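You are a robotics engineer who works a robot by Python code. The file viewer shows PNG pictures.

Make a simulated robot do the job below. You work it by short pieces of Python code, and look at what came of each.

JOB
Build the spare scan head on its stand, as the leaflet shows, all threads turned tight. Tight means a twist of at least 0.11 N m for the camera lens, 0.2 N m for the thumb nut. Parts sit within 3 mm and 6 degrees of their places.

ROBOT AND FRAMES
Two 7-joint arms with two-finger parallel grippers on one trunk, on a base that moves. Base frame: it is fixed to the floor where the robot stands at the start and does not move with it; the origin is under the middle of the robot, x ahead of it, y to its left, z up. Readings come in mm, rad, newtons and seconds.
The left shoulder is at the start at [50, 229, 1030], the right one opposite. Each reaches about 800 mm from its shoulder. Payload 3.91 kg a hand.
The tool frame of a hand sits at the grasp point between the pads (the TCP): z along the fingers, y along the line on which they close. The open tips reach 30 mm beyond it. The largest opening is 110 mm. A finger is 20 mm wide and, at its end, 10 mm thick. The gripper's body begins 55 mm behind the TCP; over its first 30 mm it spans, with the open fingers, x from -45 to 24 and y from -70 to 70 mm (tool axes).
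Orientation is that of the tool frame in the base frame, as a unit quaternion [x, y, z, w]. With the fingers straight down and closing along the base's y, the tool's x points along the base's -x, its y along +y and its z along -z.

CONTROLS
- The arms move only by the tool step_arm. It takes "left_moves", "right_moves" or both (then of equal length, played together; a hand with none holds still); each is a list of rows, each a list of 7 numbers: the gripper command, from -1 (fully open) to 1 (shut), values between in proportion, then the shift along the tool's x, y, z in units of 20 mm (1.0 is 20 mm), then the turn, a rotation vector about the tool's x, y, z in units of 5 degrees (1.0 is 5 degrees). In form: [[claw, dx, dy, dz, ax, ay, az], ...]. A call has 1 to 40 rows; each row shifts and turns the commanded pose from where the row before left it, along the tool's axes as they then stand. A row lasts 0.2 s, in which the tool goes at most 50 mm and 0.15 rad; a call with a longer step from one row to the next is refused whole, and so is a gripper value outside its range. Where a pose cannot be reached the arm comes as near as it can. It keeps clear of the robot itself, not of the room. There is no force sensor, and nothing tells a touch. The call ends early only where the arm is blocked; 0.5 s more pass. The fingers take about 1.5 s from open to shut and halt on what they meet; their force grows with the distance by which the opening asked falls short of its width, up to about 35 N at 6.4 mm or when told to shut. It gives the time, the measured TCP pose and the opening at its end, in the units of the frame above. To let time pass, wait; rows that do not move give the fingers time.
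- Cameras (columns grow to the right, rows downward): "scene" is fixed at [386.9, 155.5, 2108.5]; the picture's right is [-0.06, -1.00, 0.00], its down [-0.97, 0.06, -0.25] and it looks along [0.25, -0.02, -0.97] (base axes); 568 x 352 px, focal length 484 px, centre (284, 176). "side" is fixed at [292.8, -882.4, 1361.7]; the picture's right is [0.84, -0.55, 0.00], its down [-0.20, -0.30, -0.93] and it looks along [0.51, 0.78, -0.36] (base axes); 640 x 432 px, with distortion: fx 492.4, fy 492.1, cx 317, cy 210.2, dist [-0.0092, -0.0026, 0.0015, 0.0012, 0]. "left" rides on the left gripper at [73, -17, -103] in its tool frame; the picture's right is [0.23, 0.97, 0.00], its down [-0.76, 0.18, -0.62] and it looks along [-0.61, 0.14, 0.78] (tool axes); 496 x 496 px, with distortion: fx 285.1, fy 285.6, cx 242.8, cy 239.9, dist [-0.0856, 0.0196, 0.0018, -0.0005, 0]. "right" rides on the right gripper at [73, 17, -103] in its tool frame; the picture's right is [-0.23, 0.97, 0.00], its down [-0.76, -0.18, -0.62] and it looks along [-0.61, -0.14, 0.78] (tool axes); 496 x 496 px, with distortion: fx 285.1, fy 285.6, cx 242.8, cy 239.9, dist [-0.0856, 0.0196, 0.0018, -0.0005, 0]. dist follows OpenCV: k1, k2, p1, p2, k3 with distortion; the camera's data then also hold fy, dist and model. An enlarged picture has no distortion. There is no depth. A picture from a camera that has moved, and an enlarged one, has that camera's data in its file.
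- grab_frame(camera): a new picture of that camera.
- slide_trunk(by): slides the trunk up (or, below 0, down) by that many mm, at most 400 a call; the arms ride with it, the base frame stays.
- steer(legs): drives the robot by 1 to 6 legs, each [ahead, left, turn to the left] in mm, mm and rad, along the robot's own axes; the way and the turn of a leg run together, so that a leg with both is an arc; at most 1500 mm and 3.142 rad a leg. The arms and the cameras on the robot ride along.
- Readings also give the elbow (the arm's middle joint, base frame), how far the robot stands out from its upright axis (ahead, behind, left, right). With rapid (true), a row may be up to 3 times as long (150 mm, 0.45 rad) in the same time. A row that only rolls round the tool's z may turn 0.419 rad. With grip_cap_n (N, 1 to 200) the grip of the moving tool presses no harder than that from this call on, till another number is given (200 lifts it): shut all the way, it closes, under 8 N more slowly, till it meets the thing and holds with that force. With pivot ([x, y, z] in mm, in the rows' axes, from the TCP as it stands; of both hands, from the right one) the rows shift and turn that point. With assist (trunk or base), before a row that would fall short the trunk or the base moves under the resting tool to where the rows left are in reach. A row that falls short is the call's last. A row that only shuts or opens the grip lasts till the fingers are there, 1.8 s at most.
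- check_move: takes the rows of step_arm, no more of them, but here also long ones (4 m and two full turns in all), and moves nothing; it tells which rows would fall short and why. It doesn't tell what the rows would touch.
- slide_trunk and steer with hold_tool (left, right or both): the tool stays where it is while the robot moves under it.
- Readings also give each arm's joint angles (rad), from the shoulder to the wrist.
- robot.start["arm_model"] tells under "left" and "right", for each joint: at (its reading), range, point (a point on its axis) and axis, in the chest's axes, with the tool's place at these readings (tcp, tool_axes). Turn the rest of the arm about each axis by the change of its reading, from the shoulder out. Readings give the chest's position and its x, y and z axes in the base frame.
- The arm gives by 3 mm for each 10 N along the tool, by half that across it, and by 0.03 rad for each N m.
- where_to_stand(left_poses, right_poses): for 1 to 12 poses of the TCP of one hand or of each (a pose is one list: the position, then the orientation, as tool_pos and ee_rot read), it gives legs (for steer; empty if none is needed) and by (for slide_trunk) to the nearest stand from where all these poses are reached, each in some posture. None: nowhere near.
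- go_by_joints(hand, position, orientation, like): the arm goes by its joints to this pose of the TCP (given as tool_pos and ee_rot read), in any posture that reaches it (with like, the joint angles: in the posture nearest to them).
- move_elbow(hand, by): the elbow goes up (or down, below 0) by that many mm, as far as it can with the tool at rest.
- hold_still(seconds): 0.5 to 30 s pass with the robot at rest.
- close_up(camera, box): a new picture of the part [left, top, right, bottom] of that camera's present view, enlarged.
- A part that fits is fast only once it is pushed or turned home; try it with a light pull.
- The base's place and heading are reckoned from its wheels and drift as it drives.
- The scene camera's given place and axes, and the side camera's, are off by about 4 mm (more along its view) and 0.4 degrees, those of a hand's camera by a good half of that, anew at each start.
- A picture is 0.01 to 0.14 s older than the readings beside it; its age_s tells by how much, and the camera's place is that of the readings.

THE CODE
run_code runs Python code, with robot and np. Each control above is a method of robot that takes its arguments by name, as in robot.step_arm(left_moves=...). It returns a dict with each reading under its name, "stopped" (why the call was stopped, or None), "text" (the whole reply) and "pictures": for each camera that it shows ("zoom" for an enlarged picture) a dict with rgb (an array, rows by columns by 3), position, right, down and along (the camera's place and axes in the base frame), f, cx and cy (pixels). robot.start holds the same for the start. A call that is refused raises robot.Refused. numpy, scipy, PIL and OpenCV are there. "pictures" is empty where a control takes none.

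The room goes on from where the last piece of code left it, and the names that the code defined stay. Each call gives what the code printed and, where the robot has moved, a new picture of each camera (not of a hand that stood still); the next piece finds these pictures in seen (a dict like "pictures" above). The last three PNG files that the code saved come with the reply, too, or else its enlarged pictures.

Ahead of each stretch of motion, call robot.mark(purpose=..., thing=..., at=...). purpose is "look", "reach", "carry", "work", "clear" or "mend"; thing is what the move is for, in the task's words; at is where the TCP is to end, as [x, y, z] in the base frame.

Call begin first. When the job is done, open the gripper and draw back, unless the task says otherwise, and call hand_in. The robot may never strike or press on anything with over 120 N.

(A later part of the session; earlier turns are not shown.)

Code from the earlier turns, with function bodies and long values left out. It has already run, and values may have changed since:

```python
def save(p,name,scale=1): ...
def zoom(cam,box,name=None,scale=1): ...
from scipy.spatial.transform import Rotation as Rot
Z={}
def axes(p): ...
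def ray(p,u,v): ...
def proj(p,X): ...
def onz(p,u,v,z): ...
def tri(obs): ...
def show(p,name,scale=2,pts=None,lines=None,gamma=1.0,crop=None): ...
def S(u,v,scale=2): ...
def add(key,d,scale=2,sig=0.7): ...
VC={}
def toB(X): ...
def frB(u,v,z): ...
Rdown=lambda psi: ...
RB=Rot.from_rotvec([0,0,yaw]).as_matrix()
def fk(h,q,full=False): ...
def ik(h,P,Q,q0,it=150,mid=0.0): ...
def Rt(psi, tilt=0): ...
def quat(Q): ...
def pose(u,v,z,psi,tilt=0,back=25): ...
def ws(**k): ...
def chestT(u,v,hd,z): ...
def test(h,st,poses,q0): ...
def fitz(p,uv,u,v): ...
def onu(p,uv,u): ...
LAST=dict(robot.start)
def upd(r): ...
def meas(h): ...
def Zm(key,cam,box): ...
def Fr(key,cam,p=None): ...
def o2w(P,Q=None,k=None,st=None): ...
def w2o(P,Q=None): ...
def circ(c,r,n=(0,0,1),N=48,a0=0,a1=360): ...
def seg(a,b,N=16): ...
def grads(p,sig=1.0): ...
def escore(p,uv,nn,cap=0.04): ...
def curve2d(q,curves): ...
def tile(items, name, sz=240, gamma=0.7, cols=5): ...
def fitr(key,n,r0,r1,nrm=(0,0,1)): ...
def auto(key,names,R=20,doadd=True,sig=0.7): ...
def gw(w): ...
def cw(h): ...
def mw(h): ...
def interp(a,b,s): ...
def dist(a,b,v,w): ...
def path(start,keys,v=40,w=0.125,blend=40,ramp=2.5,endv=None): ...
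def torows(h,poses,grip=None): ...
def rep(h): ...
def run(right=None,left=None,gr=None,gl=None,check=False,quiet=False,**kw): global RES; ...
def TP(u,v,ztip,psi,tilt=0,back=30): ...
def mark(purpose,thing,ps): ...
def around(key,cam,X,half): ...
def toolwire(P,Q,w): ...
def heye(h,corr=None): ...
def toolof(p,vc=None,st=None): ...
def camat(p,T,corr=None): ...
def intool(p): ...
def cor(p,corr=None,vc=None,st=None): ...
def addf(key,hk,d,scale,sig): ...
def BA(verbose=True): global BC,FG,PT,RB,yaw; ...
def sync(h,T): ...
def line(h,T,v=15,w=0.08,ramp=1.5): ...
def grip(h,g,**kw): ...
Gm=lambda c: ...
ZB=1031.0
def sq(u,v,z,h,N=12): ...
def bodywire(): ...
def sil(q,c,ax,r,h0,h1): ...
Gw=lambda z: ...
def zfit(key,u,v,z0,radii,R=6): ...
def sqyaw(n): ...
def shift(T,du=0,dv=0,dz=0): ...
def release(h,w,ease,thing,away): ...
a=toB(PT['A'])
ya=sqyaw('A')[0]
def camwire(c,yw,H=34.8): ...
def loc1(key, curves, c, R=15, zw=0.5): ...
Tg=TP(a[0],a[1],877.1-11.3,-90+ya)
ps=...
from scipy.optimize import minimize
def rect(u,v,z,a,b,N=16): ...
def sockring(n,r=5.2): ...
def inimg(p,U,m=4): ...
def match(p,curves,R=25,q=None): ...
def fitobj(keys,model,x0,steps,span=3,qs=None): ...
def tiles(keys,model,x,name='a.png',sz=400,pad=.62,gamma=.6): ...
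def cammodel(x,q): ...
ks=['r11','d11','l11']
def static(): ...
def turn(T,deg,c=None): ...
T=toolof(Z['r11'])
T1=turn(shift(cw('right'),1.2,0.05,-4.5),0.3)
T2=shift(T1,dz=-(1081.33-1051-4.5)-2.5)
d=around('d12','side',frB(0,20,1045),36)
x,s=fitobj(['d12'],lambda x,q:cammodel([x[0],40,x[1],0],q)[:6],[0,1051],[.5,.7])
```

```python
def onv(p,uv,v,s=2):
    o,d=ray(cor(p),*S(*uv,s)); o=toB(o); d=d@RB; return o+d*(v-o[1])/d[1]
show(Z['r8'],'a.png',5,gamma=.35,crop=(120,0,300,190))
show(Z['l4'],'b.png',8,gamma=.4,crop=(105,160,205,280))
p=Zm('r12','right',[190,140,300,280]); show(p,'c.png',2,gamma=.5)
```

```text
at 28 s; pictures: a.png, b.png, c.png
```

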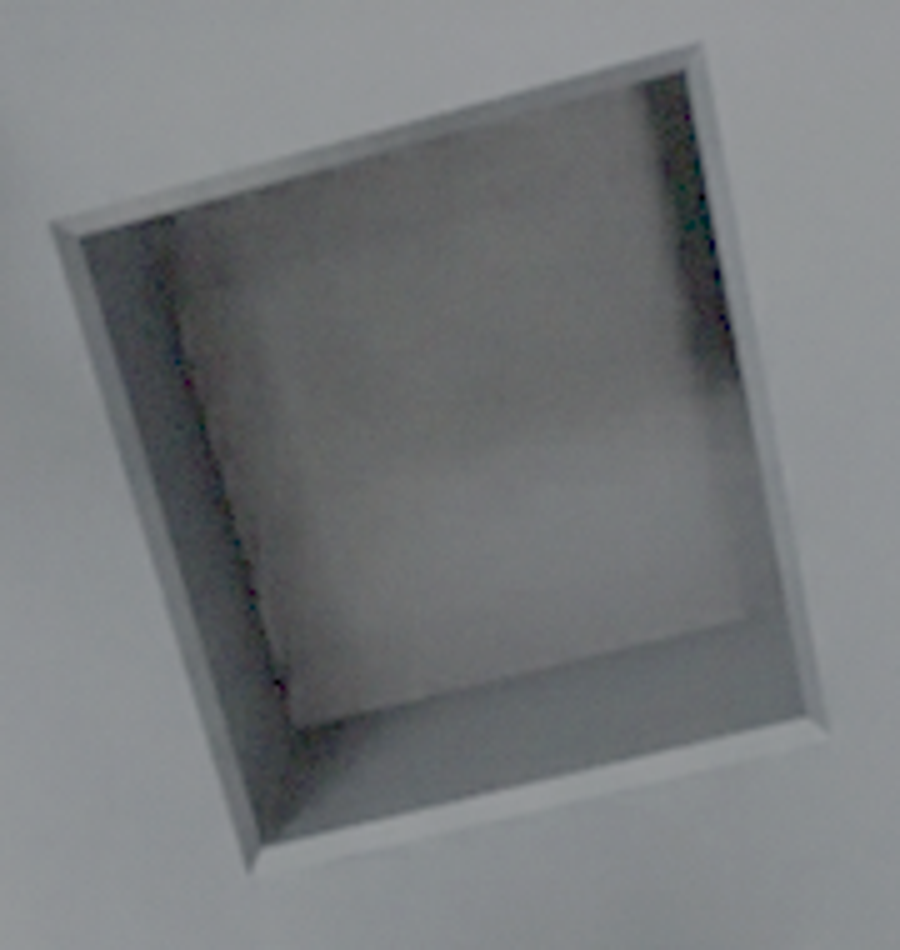

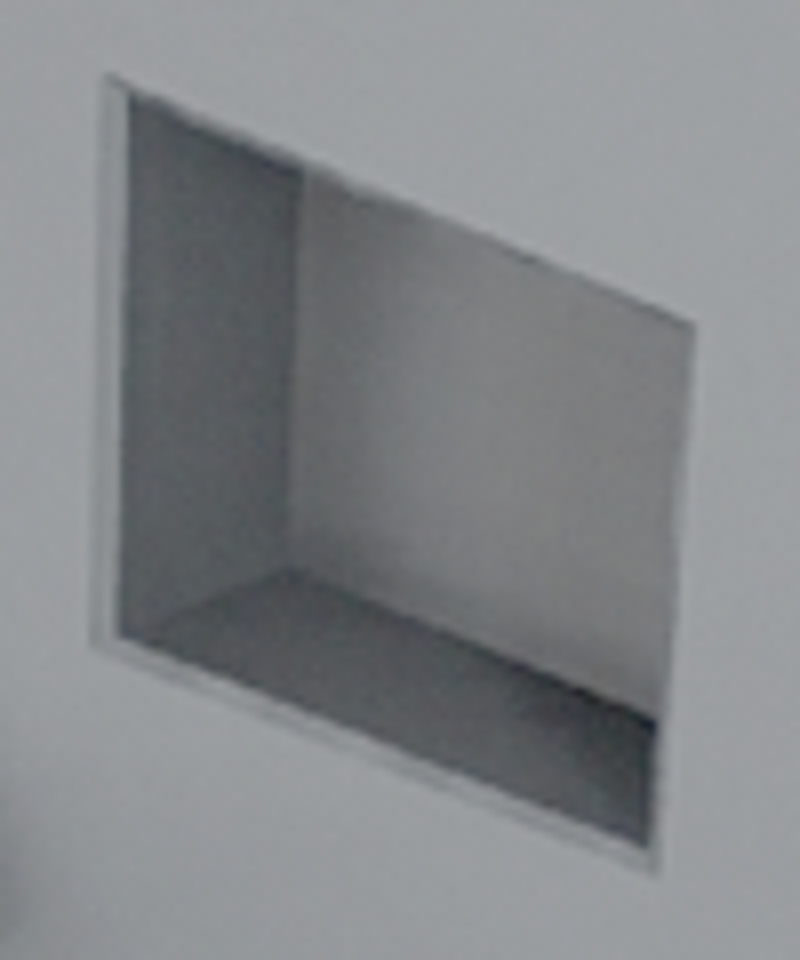

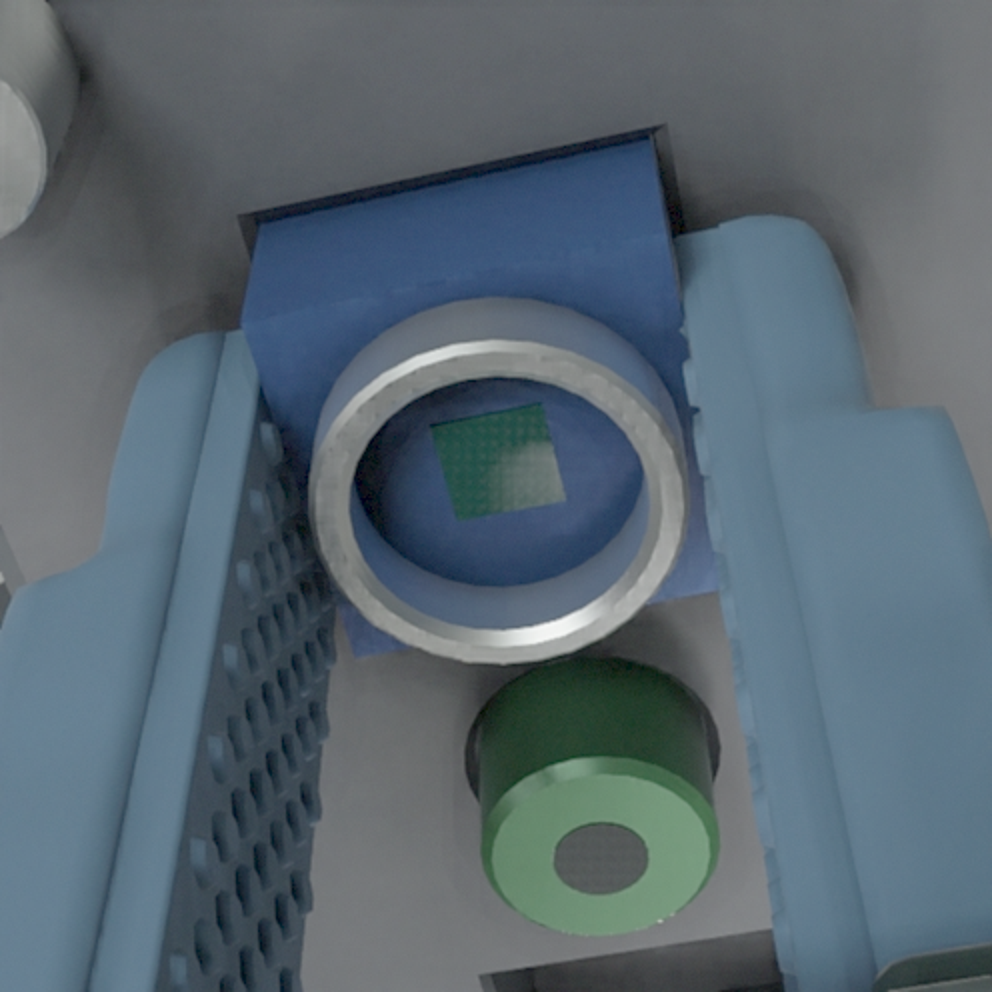

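```python
def Sc(u,v,s,x0,y0): a=S(u,v,s); return (a[0]+x0,a[1]+y0)
q=cor(Z['r8'])
for nm,uv,z in(('out',(250,873),1031),('out',(830,737),1031),('in',(262,846),1030.1),('in',(806,714),1030.1),('in',(78,237),1030.1),('in',(689,68),1030.1)): print(nm,toB(onz(q,*Sc(*uv,5,120,0),z)))
def hit(q,uv,ax,val):
    o,d=ray(q,*uv); o=toB(o); d=d@RB; return o+d*(val-o[ax])/d[ax]
print(hit(q,Sc(297,728,5,120,0),1,25.3),hit(q,Sc(745,615,5,120,0),1,25.3))
q=cor(Z['l4']); print(hit(q,Sc(292,569,8,105,160),1,-54.7),hit(q,Sc(292,569,8,105,160),0,14.7))
T=loc1('r12',static(),frB(0,40,ZB),12,1.0)
q=cor(Z['r12']); print('ring',tri([(q,*S(498,502)),(cor(Z['d12']),*Sc(260,160,3,220,130))])[0]@np.eye(3),toB(tri([(q,*S(498,502)),(cor(Z['d12']),*Sc(260,160,3,220,130))])[0]))
print('blue top',hit(cor(Z['d12']),Sc(182,250,3,220,130),1,25.5),hit(cor(Z['d12']),Sc(185,364,3,220,130),1,25.5))
```

```text
out [ -15.82   24.03 1031.  ]
out [  15.63   23.78 1031.  ]
in [ -14.94   24.98 1030.1 ]
in [  14.63   24.93 1030.1 ]
in [ -14.88   54.35 1030.1 ]
in [  14.86   54.32 1030.1 ]
[ -14.5    25.3  1011.01] [  12.11   25.3  1010.82]
[  15.22  -54.7  1009.23] [  14.7   -54.1  1010.59]
loc r12 [-3.1  2.3] 0.31 shift [ 0.53  0.19 -0.16] tool [  -0.08   39.14 1064.06] cmd [  -0.03   39.24 1059.87]
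ring [ 731.97  130.94 1052.3 ] [   0.32   40.63 1052.3 ]
blue top [ -13.81   25.5  1046.16] [ -14.34   25.5  1031.27]
at 28 s; pictures: none, as the robot has not moved
```

```python
m=lambda x,q:[circ(frB(-30,70,x[0]),x[1])]
for k in(['r11'],['l11'],['d11'],['l8']): print(k,fitobj(k,m,[1045,6.6],[.6,.25]))
it=[]
for k in('l11','d11','r11'):
    q=cor(Z[k]); U=curve2d(q,[circ(frB(-30,70,1046),7),circ(frB(-30,70,1031),7),circ(frB(-30,70,1061),2.3)])[0]; it.append((Z[k],k,[U],(U.max(0)+U.min(0))/2,(U.max(0)-U.min(0)).max()*.6))
tile(it,'a.png',420,.6)
```

```text
['r11'] (array([1045.66,    6.87]), np.float64(0.4848176266329462))
['l11'] (array([1044.58,    7.14]), np.float64(0.5643403453855537))
['d11'] (array([1045.28,    7.08]), np.float64(0.5277356076360115))
['l8'] (array([1044.94,    6.87]), np.float64(0.45606714890400885))
at 28 s; pictures: a.png
```

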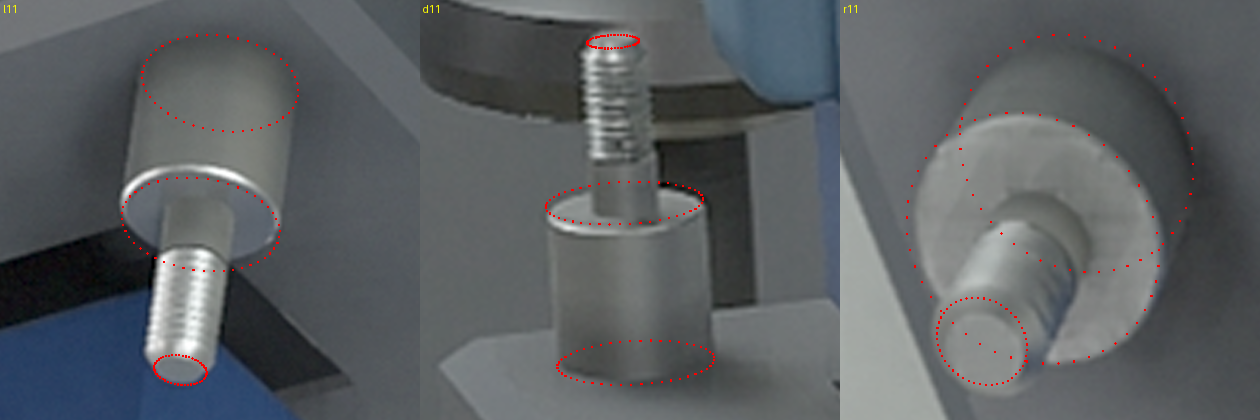

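```python
T2=shift(cw('right'),dz=-4); mark('work','camera module',T2); run(line('right',T2,v=2,ramp=0))
d=around('d13','side',frB(0,20,1045),36); x,s=fitobj(['d13'],lambda x,q:cammodel([x[0],40,x[1],0],q)[:6],[0,1051],[.5,.7]); print(x,s)
show(cor(d),'a.png',3,lines=cammodel([0.41,40,1052.46,0],cor(d))[:6],gamma=.6,crop=(220,130,420,280))
```

```text
right t 28.6 uvz [   0.01   38.53 1063.7 ] err uvz [ 0.04 -0.7   7.83] rot [ 0.25 -0.06  0.14] w 28.0 q [ 1.98  0.05 -1.86  1.2  -1.09  1.48 -0.35]
[   0.46 1052.43] 0.477099091222842
at 29 s; pictures: scene, side, a.png
```

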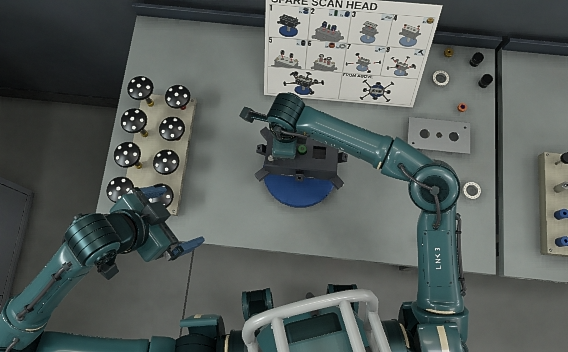

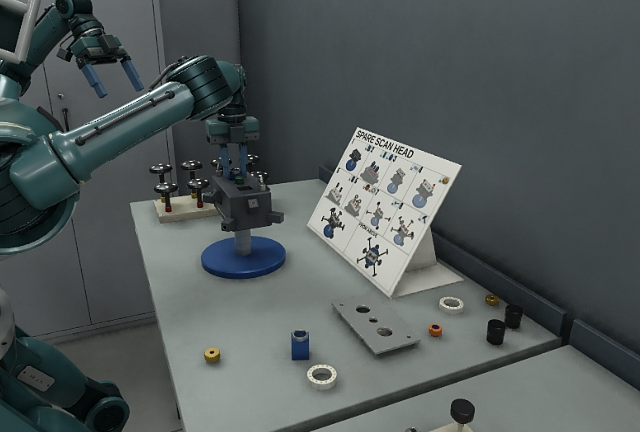

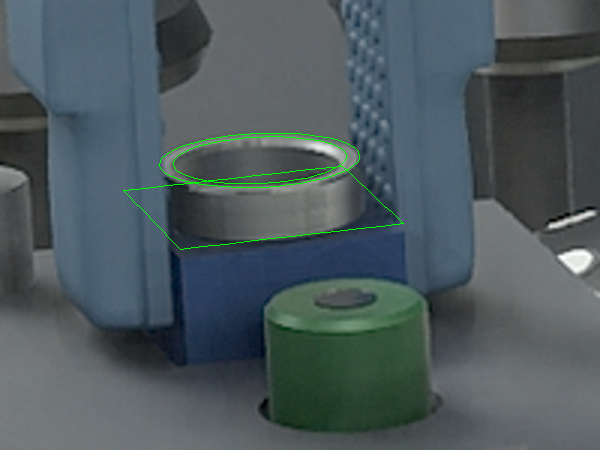

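```python
b=toB(PT['B']); yb=sqyaw('B')[0]
T1=shift(cw('right'),dz=7.3); T2=shift(T1,dz=50)
mark('clear','camera module',T2)
run([shift(T1,dz=-3),T1,T1],gr=[1,1,gw(46)],quiet=True)
ps=path(cw('right'),[shift(T1,dz=55),TP(b[0],b[1]+60,1070,-90+yb*0.7),TP(b[0],b[1],970,-90+yb),TP(b[0],b[1],897,-90+yb)],blend=50)
mark('reach','camera module',ps[-1]); run(ps)
p=around('r14','right',PT['B']-[0,0,10],70)
T=loc1('r14',camwire(PT['B'],yb)[1:7],PT['B']-[0,0,6])
show(cor(p),'a.png',1.2,lines=camwire(PT['B'],yb)[:7],gamma=.7)
d=around('d14','side',frB(0,20,1045),36); l=around('l14','left',frB(0,20,1045),45); s=around('s14','scene',frB(0,20,1045),30)
loc1('l14',static(),frB(0,40,ZB),8,1.0)
m=lambda x,q:cammodel(x,q)[:6]
x,s=fitobj(['d14','l14','s14'],m,[0,40,1052,0],[.4,.4,.6,.5]); print(x,s); tiles(['d14','l14','s14'],m,x,'b.png',400,.8)
```

```text
right t 33.6 uvz [ -12.28 -392.06  926.3 ] err uvz [ 0.73 -0.99 -0.7 ] rot [-0.09 -0.07  0.2 ] w 46.1 q [ 1.97  1.28 -2.16  1.84 -1.51  1.35 -0.52]
loc r14 [-1.3  8.5] 0.44 shift [ 1.01  1.09 -0.18] tool [ -10.6  -391.78  926.29] cmd [ -13.   -391.07  927.  ]
loc l14 [-0.6  5.3] 0.43 shift [-0.7   0.51 -1.34] tool [-221.08  224.8  1239.29] cmd [-221.37  223.63 1240.  ]
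[   0.27   40.02 1051.25    0.33] 0.5650008222204179
at 34 s; pictures: scene, right, side, a.png, b.png
```

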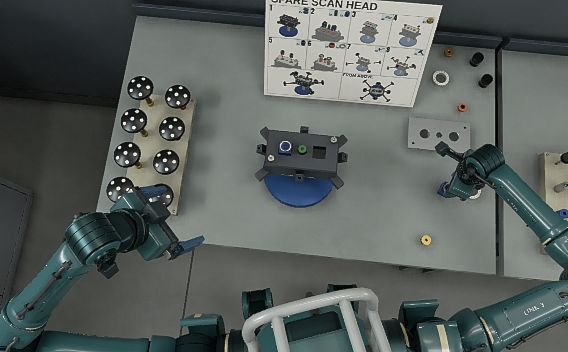

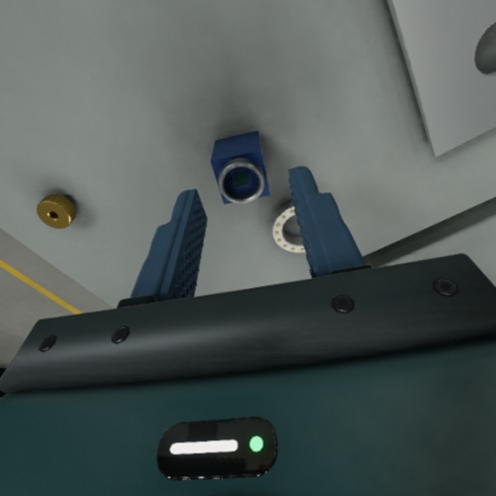

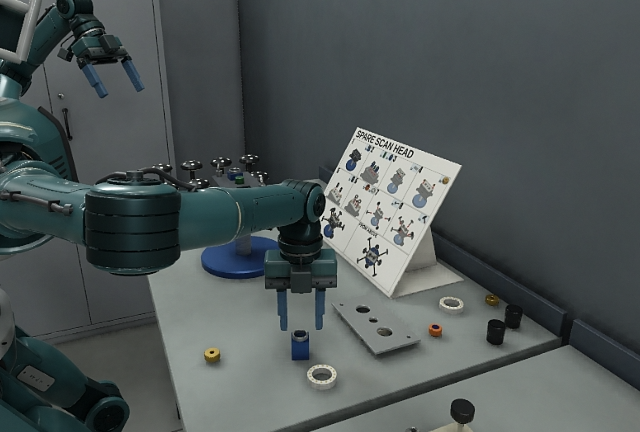

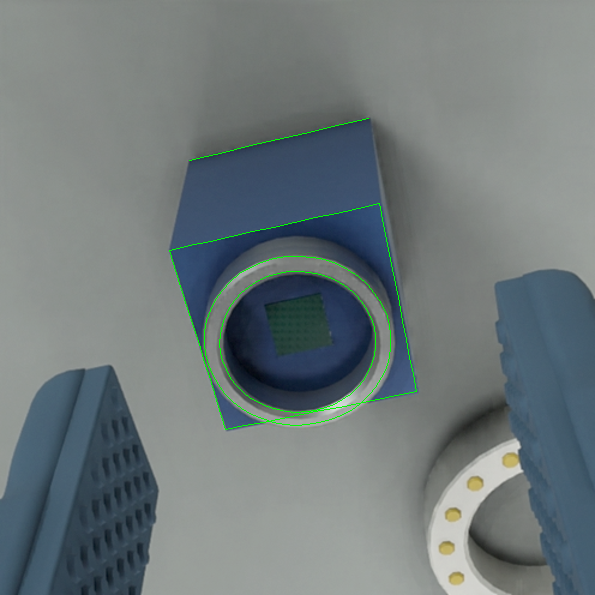

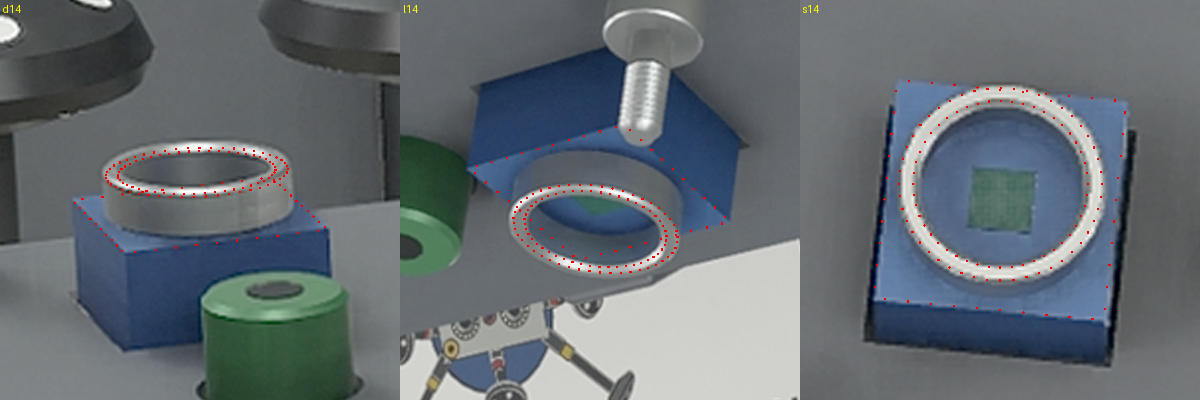

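```python
print('G top',zfit('d14',0,0,1044.5,[4.05]))
sync('right',(T[0],cw('right')[1]))
Tg=TP(b[0],b[1],877.1-9.3,-90+yb); mark('reach','camera module',Tg)
run(line('right',Tg,v=14),quiet=True); grip('right',1)
ps=path(cw('right'),[TP(b[0],b[1]+5,1020,-90+yb*.5),TP(0,-110,1115,-90),TP(0,-40,1110,-90),TP(0,-40,ZB+5+25.5,-90)],blend=60)
def static(): return rect(0,0,ZB,42,82,24)+rect(0,0,ZB-3,45,85,24)+sq(0,-40,ZB,15.65)+[circ(frB(s*30,-s*70,1045.1),6.9,N=32) for s in(1,-1)]+[circ(frB(0,0,1044.9),4.05,N=32)]+camwire(frB(0.2,40,1051.25),0.2)[:6]
if 24<LAST['right_width']<31:
    mark('carry','camera module',ps[-1]); run(ps)
    p=around('r15','right',frB(0,-30,1040),100); d=around('d15','side',frB(0,-20,1045),36); l=around('l15','left',frB(0,-10,1045),45)
    loc1('l15',static(),frB(0,-40,ZB),8,1.0); T=loc1('r15',static(),frB(0,-40,ZB),8,1.0)
    ks=['r15','d15','l15']; c=toB(T[0]); x,s=fitobj(ks,cammodel,[c[0],c[1],c[2]-14.5,0],[.6,.6,.6,.5]); print(x,s); tiles(ks,cammodel,x)
    show(cor(p),'b.png',1.2,lines=static(),gamma=.6)
```

```text
G top (array([   0.07,   -0.02, 1045.12]), np.float64(0.63))
right t 35.5 uvz [ -13.   -392.59  896.2 ] err uvz [ 0.   -1.52 -1.6 ] rot [-0.09 -0.07  0.36] w 28.0 q [ 1.91  1.28 -2.18  1.83 -1.55  1.27 -0.51]
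right t 39.1 uvz [  -1.22  -39.26 1091.  ] err uvz [-1.22  0.74 -0.5 ] rot [-0.07 -0.09  0.2 ] w 28.0 q [ 2.04  0.3  -1.83  1.43 -1.11  1.53 -0.35]
loc l15 [-1.6  4.9] 0.41 shift [-0.42  0.75 -1.48] tool [-220.81  225.15 1239.16] cmd [-221.37  223.63 1240.  ]
loc r15 [-1.7  2.3] 0.32 shift [ 0.54  0.41 -0.24] tool [  -1.05  -39.41 1090.37] cmd [  -0.   -40.  1091.5]
[  -1.02  -38.58 1077.46   -0.04] 0.36417774726800695
at 39 s; pictures: scene, right, side, a.png, b.png
```

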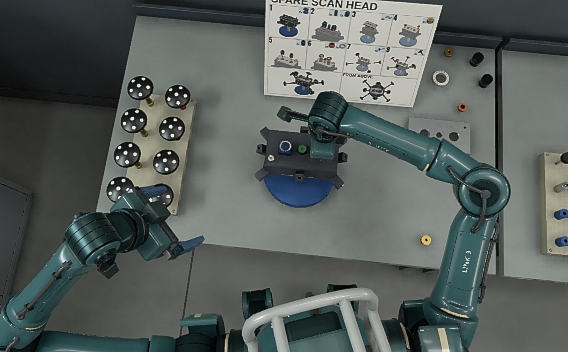

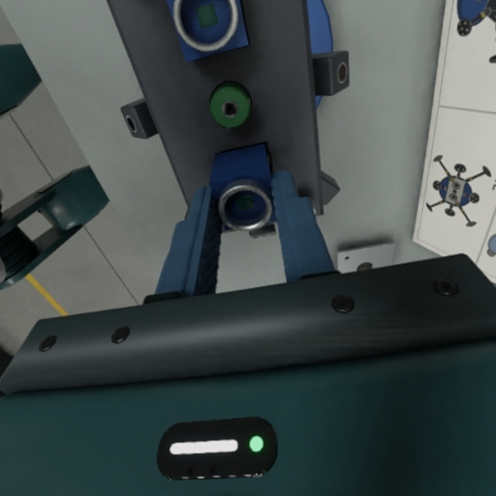

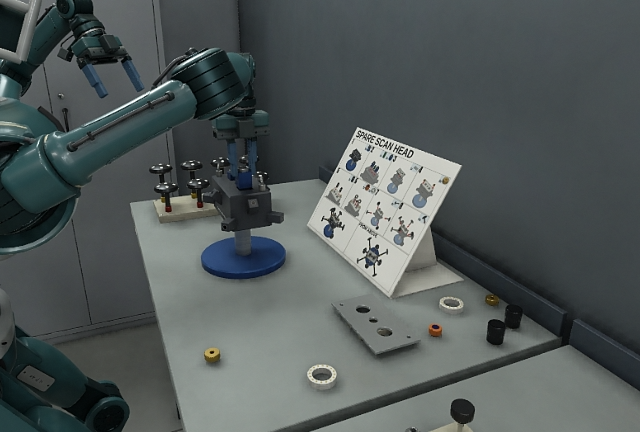

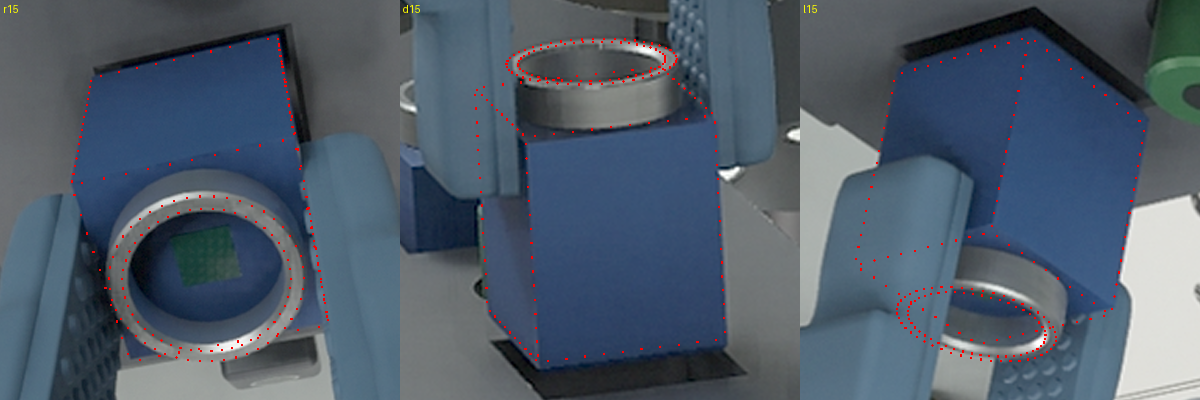

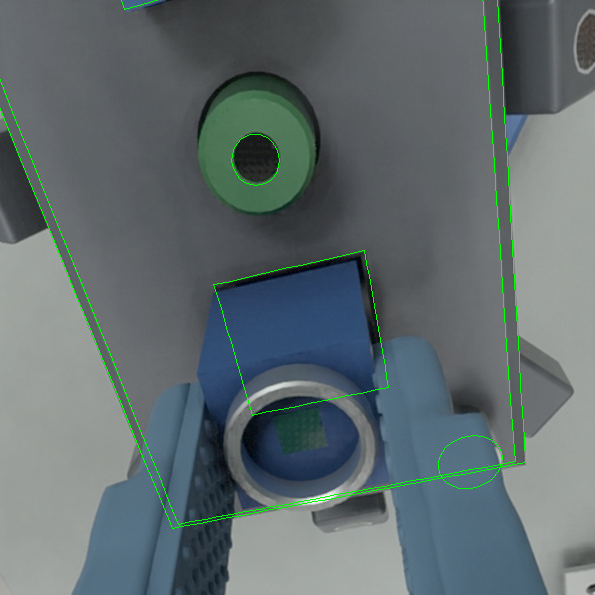

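```python
x,s=fitobj(ks,cammodel,[-1,-39.1,1076.6,0],[.3,.3,.3,.3],span=1.5); print(x,s)
sync('right',(T[0],cw('right')[1]))
T1=shift(cw('right'),1.05,-1.0,-2.5); T2=shift(T1,dz=-(1076.8-1051.2-2.5)-2)
mark('carry','camera module',T2); run(path(cw('right'),[T1,T2],v=6,blend=2,ramp=1.5))
d=around('d16','side',frB(0,-20,1045),36); x,s=fitobj(['d16'],lambda x,q:cammodel([x[0],-40,x[1],0],q)[:6],[0,1051],[.5,.7]); print(x,s)
show(cor(d),'a.png',3,lines=cammodel([x[0],-40,x[1],0],cor(d))[:6],gamma=.6,crop=(240,150,440,300))
```

```text
[  -1.    -38.91 1076.89   -0.41] 0.36157883324466034
right t 40.5 uvz [  -1.87  -41.4  1065.2 ] err uvz [-1.87 -1.    2.43] rot [ 0.01 -0.16  0.2 ] w 28.0 q [ 2.    0.31 -1.85  1.46 -1.15  1.48 -0.33]
[   0.22 1052.48] 0.451688880619884
at 40 s; pictures: scene, right, side, a.png
```

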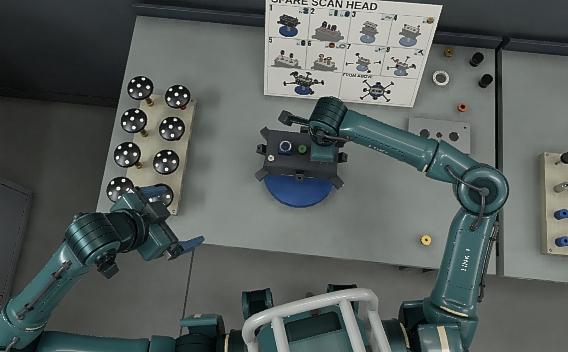

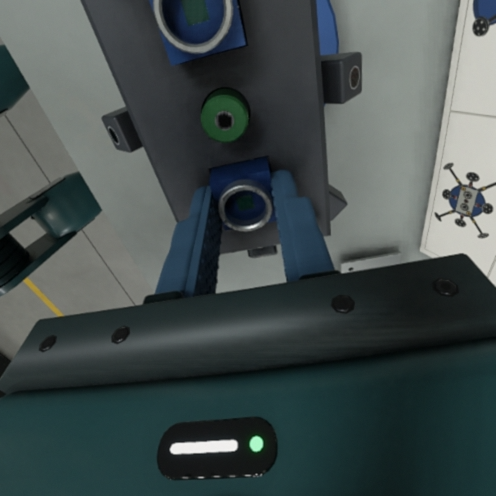

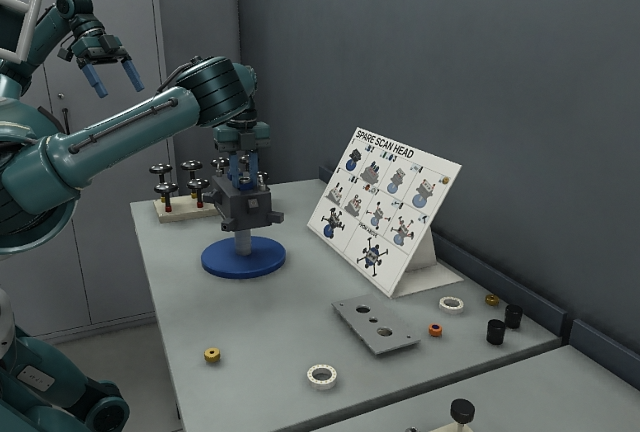

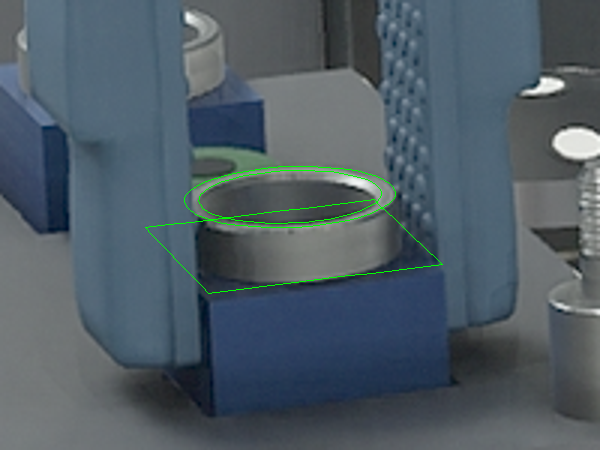

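```python
for k in('d13','d14','d16'): print(k,fitobj([k],lambda x,q:cammodel([x[0],40,x[1],0],q)[:6],[0,1051.8],[.5,.5]))
it=[]
for k in('d13','d14','d16'):
    q=cor(Z[k]); U=curve2d(q,cammodel([0.3,40,1052.4,0],q)[:6])[0]; it.append((Z[k],k,[U],(U.max(0)+U.min(0))/2,(U.max(0)-U.min(0)).max()*.7))
tile(it,'a.png',420,.6)
```

```text
d13 (array([   0.46, 1052.42]), np.float64(0.4771063391583265))
d14 (array([   0.03, 1052.46]), np.float64(0.5312623784077765))
d16 (array([  -0.36, 1051.97]), np.float64(0.22814759670929743))
at 40 s; pictures: a.png
```

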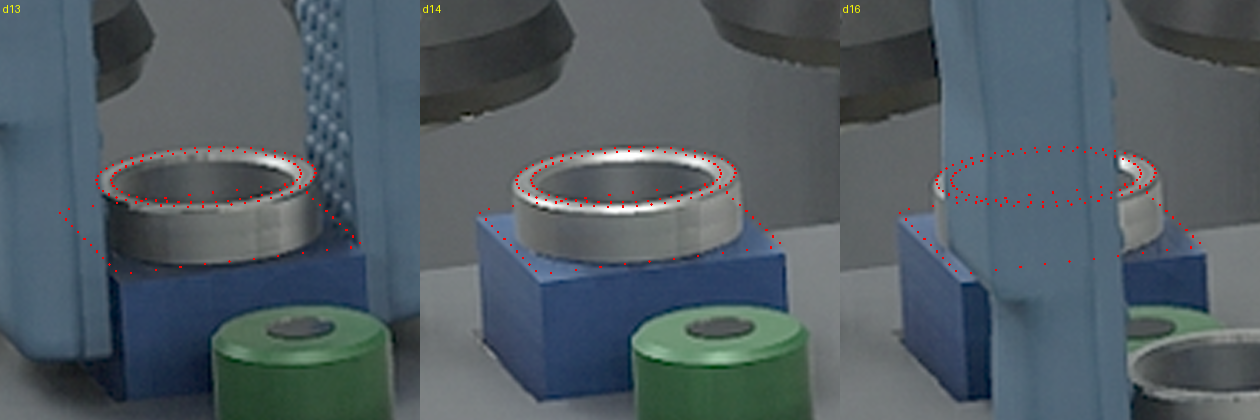

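```python
pm=toB((PT['PsL']+PT['PsR']+PT['Pm'])/3); d_=toB(PT['PsL'])-toB(PT['PsR']); yp=np.degrees(np.arctan2(d_[1],d_[0])-np.arctan2(140,-60)); 
d_=toB(PT['studL'])-toB(PT['studR']); ys=np.degrees(np.arctan2(d_[1],d_[0])-np.arctan2(140,-60)); print(pm,yp,ys)
T1=shift(cw('right'),dz=2.3); T2=shift(T1,dz=50)
mark('clear','camera module',T2)
run([T1,T1],gr=[1,gw(42)],quiet=True)
ps=path(cw('right'),[shift(T1,dz=55),TP(100,-290,1060,-90),TP(pm[0],pm[1],960,-90+yp),TP(pm[0],pm[1],875,-90+yp)],blend=50)
gs=[gw(42)]*3+[-1]*(len(ps)-3)
mark('reach','cover plate',ps[-1]); run(ps,gr=gs)
def platemodel(x,q=None,th=4):
    c=frB(*x[:3]); R=RB@Rot.from_euler('z',x[3],degrees=True).as_matrix()
    if len(x)>4: R=R@Rot.from_euler('xy',x[4:6],degrees=True).as_matrix()
    n=R[:,2]; k=[c+R@np.array([i*44.4,j*84.4,0]) for i,j in((1,1),(-1,1),(-1,-1),(1,-1),(1,1))]
    return [circ(c+R@np.array([u,v,0.]),r,n,32) for u,v,r in((-30,70,4.0),(30,-70,4.0),(0,40,14.1),(0,-40,14.1),(0,0,8.9))]+[seg(k[i],k[i+1],20) for i in range(4)]
p=around('r17','right',frB(pm[0],pm[1]+35,858),130)
show(cor(p),'a.png',2,lines=platemodel([*pm,yp]),gamma=.7)
```

```text
[ 139.8  -370.18  858.35] -0.05137005487932024 -0.0038464545229466873
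right t 44.7 uvz [ 140.35 -370.98  904.3 ] err uvz [ 0.55 -0.8  -0.7 ] rot [-0.26  0.22  0.42] w 110.0 q [ 1.66  0.8  -1.97  1.04 -1.34  1.32 -1.21]
at 45 s; pictures: scene, right, side, a.png
```

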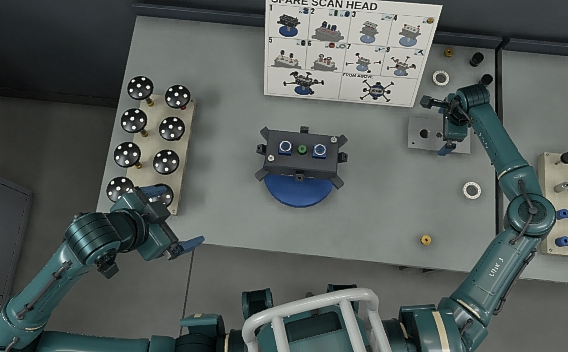

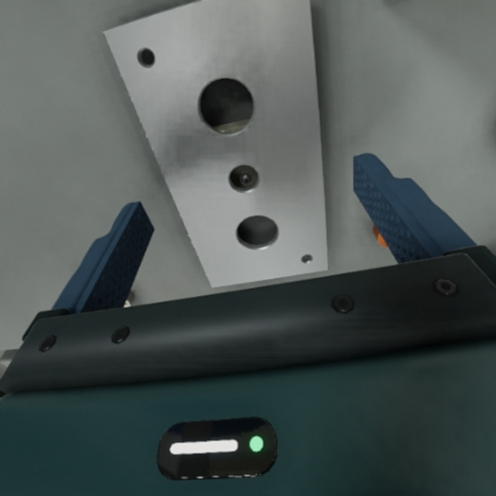

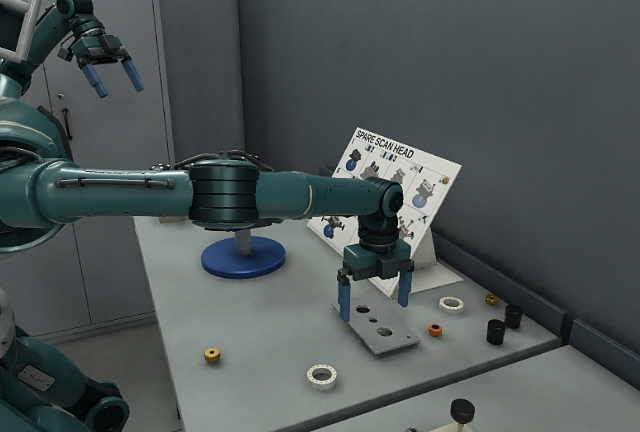

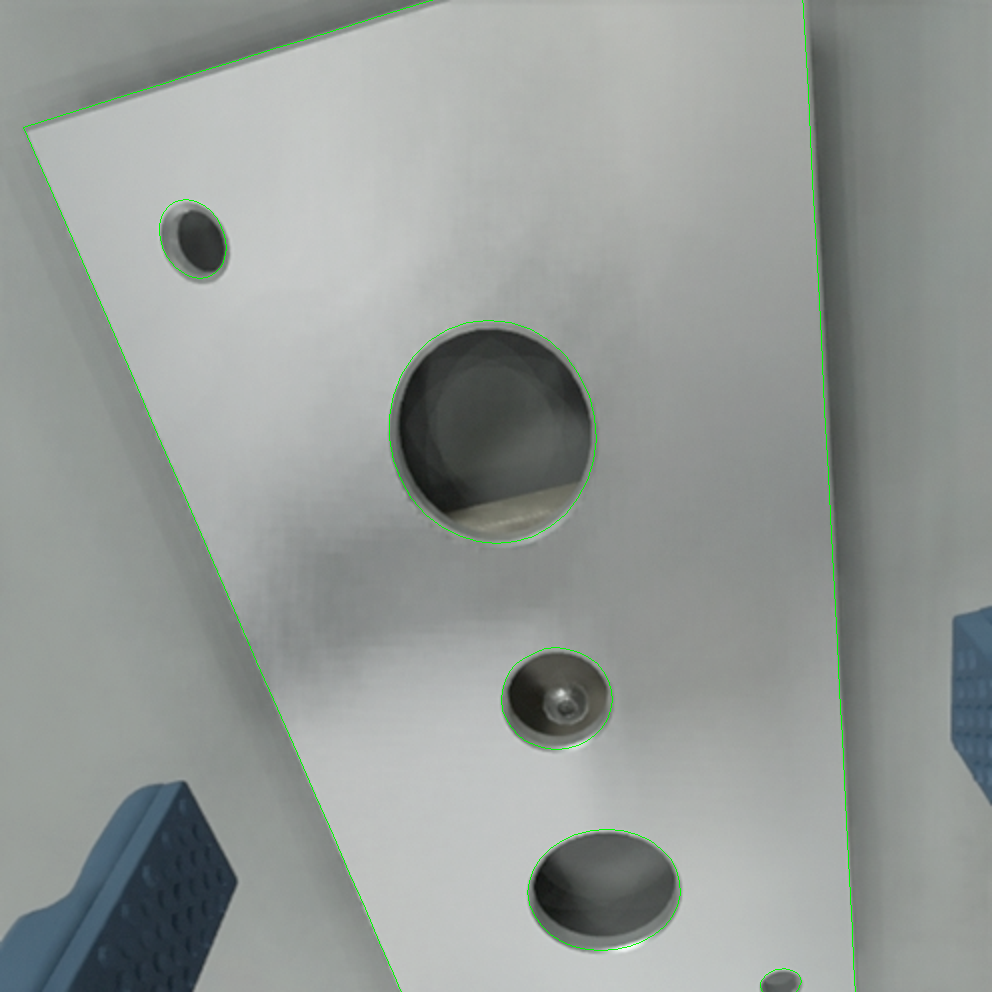

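```python
T=loc1('r17',platemodel([*pm,yp])[:5],frB(*pm),8)
sync('right',(T[0],cw('right')[1]))
Tg=TP(pm[0],pm[1],848.5,-90+yp); mark('reach','cover plate',Tg)
run(line('right',Tg,v=12),quiet=True); grip('right',1)
ps=path(cw('right'),[TP(pm[0],pm[1],900,-90),TP(80,-300,1085,-90),TP(0,-30,1100,-90),TP(0,0,1095,-90),TP(0,0,1069-9.8,-90)],blend=60,v=34)
if 84<LAST['right_width']<93:
    mark('carry','cover plate',ps[-1]); run(ps)
    p=around('r18','right',frB(0,35,1060),135); d=around('d18','side',frB(0,0,1055),38); l=around('l18','left',frB(0,0,1055),55)
    st=lambda:[circ(frB(s*30,-s*70,z),r,N=32) for s in(1,-1) for z,r in((1045.1,6.9),(1061,2.2))]
    for k,n,s in(('r18','a.png',2),('d18','b.png',1.5),('l18','c.png',1.5)): show(cor(Z[k]),n,s,lines=platemodel([0,0,1069,0])+st(),gamma=.6)
```

```text
loc r17 [-0.2  1.8] 0.59 shift [ 0.19  0.57 -0.08] tool [ 140.78 -370.62  904.37] cmd [ 139.8  -370.18  905.  ]
right t 47.1 uvz [ 137.55 -371.26  879.8 ] err uvz [-2.24 -1.07  1.3 ] rot [-0.26  0.22  0.42] w 89.6 q [ 1.6   0.79 -1.98  1.03 -1.35  1.26 -1.21]
right t 51.4 uvz [  -2.85    0.32 1088.1 ] err uvz [-2.85  0.32 -1.1 ] rot [-0.09  0.07  0.37] w 89.4 q [ 2.    0.18 -1.79  1.31 -1.13  1.56 -0.33]
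at 51 s; pictures: scene, right, side, a.png, b.png, c.png
```

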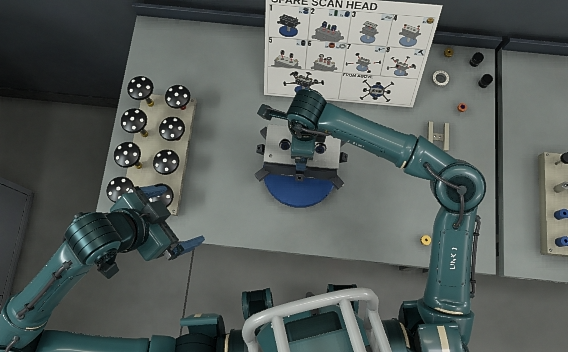

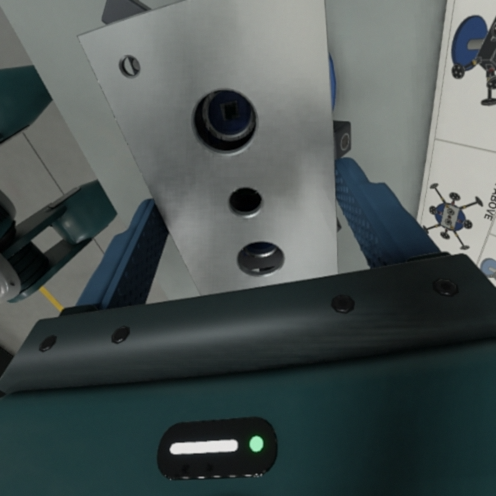

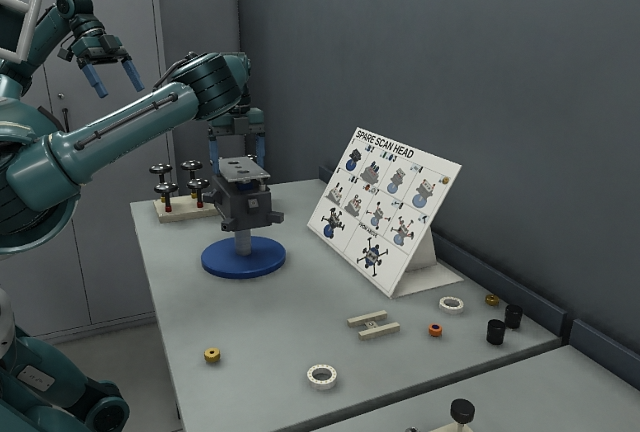

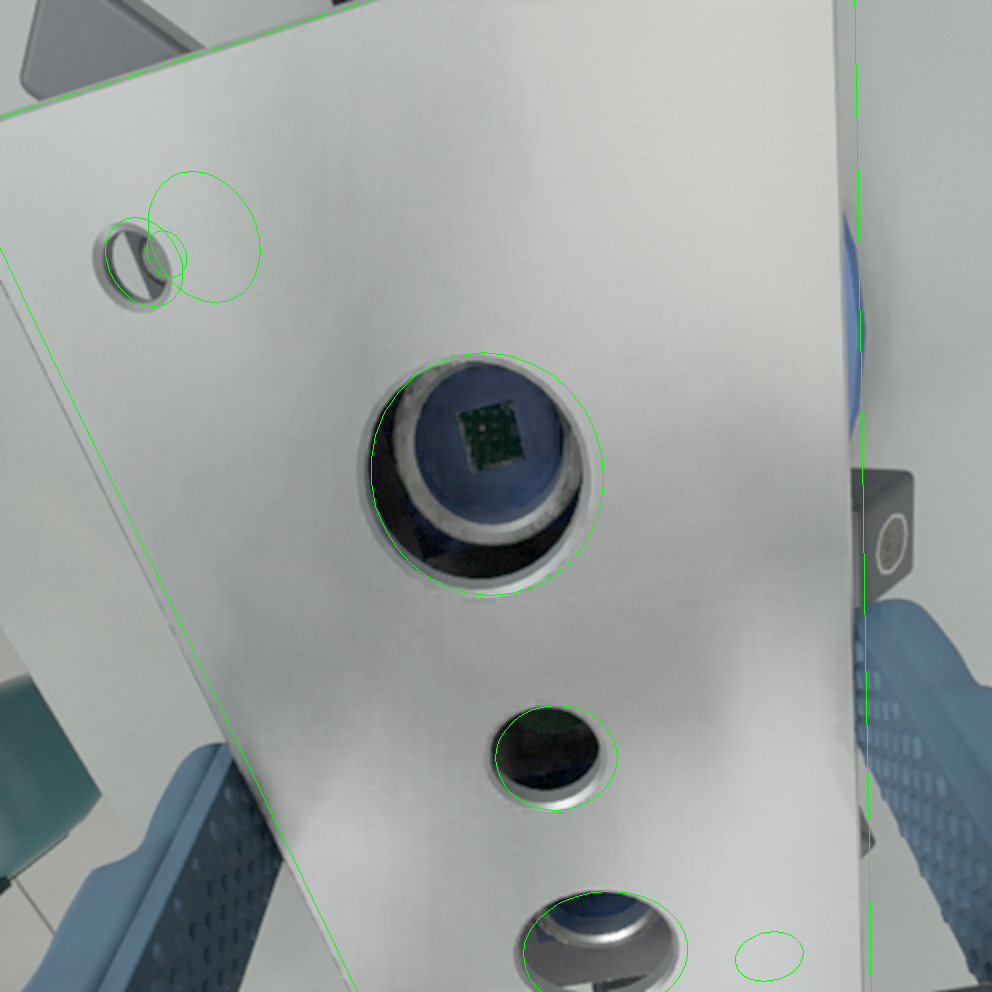

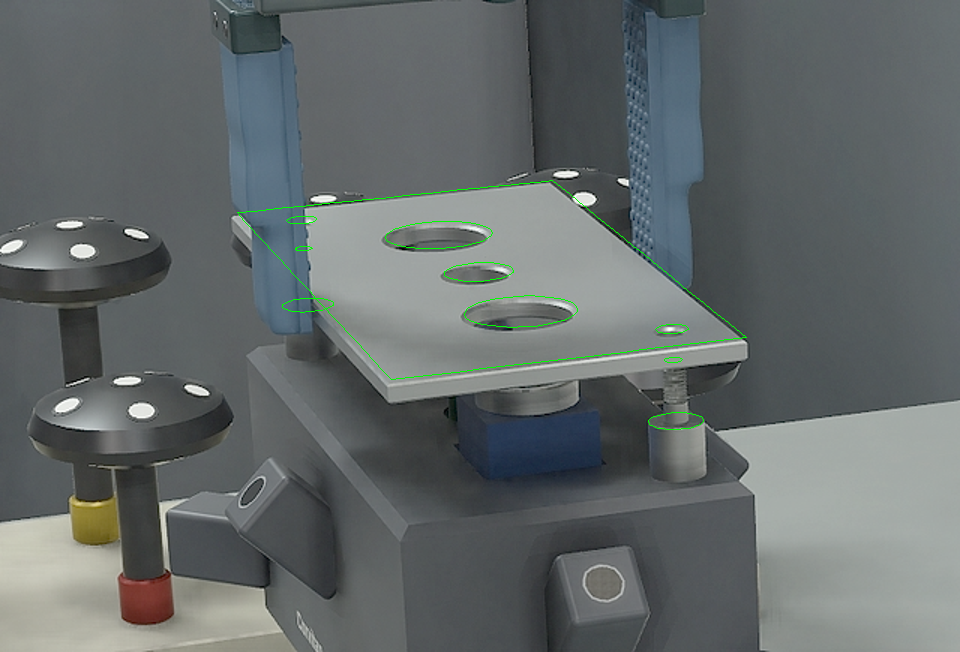

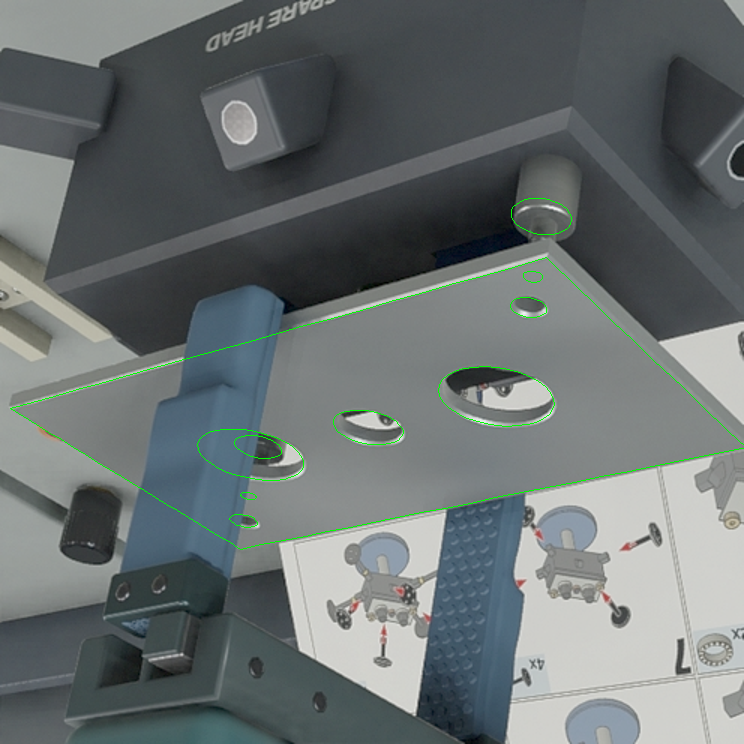

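```python
s_=around('s18','scene',frB(0,0,1065),32)
loc1('l18',[sockring('sF',5.0),circ(frB(-30,70,1045.1),6.9),rect(0,0,ZB,42,82,24)[1],rect(0,0,ZB-3,45,85,24)[1]],frB(-40,30,1030),8,1.0)
T=loc1('r18',[sockring('sB',5.0),circ(frB(0.1,40,1051.8),12.6),circ(frB(0.1,40,1051.8),10.6)],frB(10,30,1045),8,0.7)
ks=['r18','d18','l18','s18']
x,s=fitobj(ks,platemodel,[-1.2,0,1068.6,0.2,0,0],[.4,.4,.4,.15,.15,.2],span=2); print(x,s)
for kk in (['d18','l18','s18'],['r18','d18']): print(kk,fitobj(kk,platemodel,x,[.3,.3,.3,.1,.1,.2],span=1))
it=[]
for k in ks:
    q=cor(Z[k]); M=platemodel(x)
    for j in(0,1):
        U=curve2d(q,[M[j]])[0]; it.append((Z[k],k,[curve2d(q,M)[0]],(U.max(0)+U.min(0))/2,(U.max(0)-U.min(0)).max()*2))
tile(it,'a.png',280,.7,cols=4)
```

```text
loc l18 [1.9 3.9] 0.55 shift [-1.11 -0.17 -0.98] tool [-220.7   224.73 1239.52] cmd [-221.37  223.63 1240.  ]
loc r18 [-3.   0.8] 0.46 shift [ 0.9   0.02 -0.02] tool [  -0.75   -0.07 1088.99] cmd [  -0.    -0.  1089.2]
[  -1.03    0.04 1068.31    0.16    0.02   -0.23] 0.4651890698552662
['d18', 'l18', 's18'] (array([  -1.1 ,    0.26, 1068.33,    0.21,    0.04,   -0.14]), np.float64(0.4581186059197549))
['r18', 'd18'] (array([  -0.82,   -0.16, 1068.42,    0.04,    0.04,   -0.12]), np.float64(0.520739658978154))
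at 51 s; pictures: a.png
```

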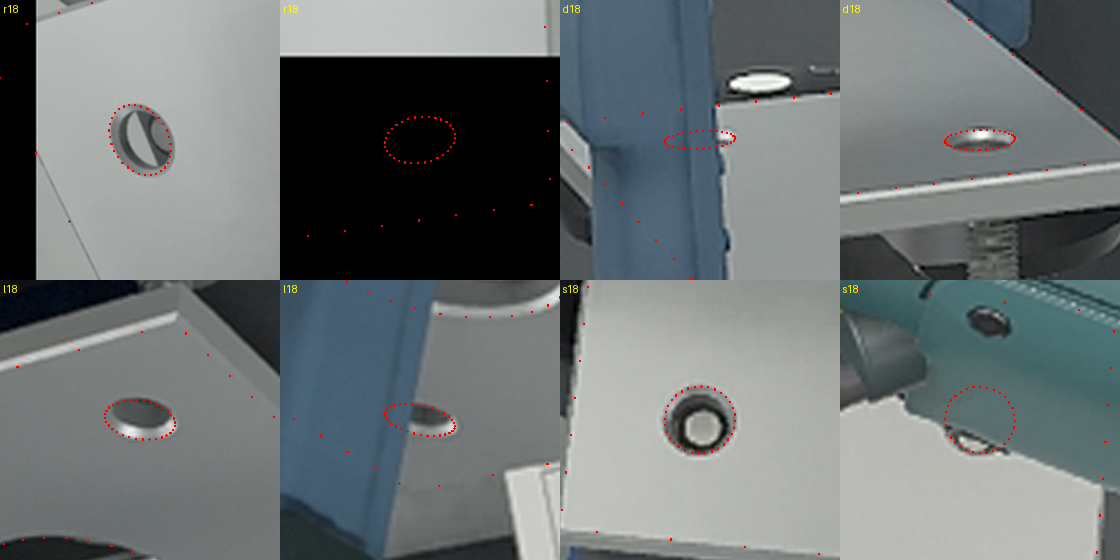

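```python
sync('right',(T[0],cw('right')[1]))
T1=turn(shift(cw('right'),0.95,0,-1.5),-0.14); T2=shift(T1,dz=-(1068.35-1049.1-1.5)-1.5)
mark('carry','cover plate',T2); run(path(cw('right'),[T1,T2],v=4,blend=1,ramp=1.5))
d=around('d19','side',frB(0,0,1050),38); l=around('l19','left',frB(0,0,1050),55)
loc1('l19',[sockring('sF',5.0),rect(0,0,ZB,42,82,24)[1],rect(0,0,ZB-3,45,85,24)[1]],frB(-40,30,1030),8,1.0)
x,s=fitobj(['d19','l19'],platemodel,[0,0,1049.3,0,0,0],[.3,.3,.5,.1,.15,.2],span=2); print(x,s)
show(cor(d),'a.png',1.5,lines=platemodel(x),gamma=.6)
```

```text
right t 52.9 uvz [   1.01   -0.34 1070.7 ] err uvz [ 0.81 -0.27  2.46] rot [-0.17  0.15  0.34] w 89.4 q [ 1.97  0.19 -1.8   1.33 -1.15  1.53 -0.32]
loc l19 [2.  4.2] 0.59 shift [-1.19 -0.17 -1.06] tool [-220.84  224.82 1239.44] cmd [-221.37  223.63 1240.  ]
[   0.12   -0.34 1050.45    0.11   -0.02   -0.16] 0.4652267511626078
at 53 s; pictures: scene, right, side, a.png
```

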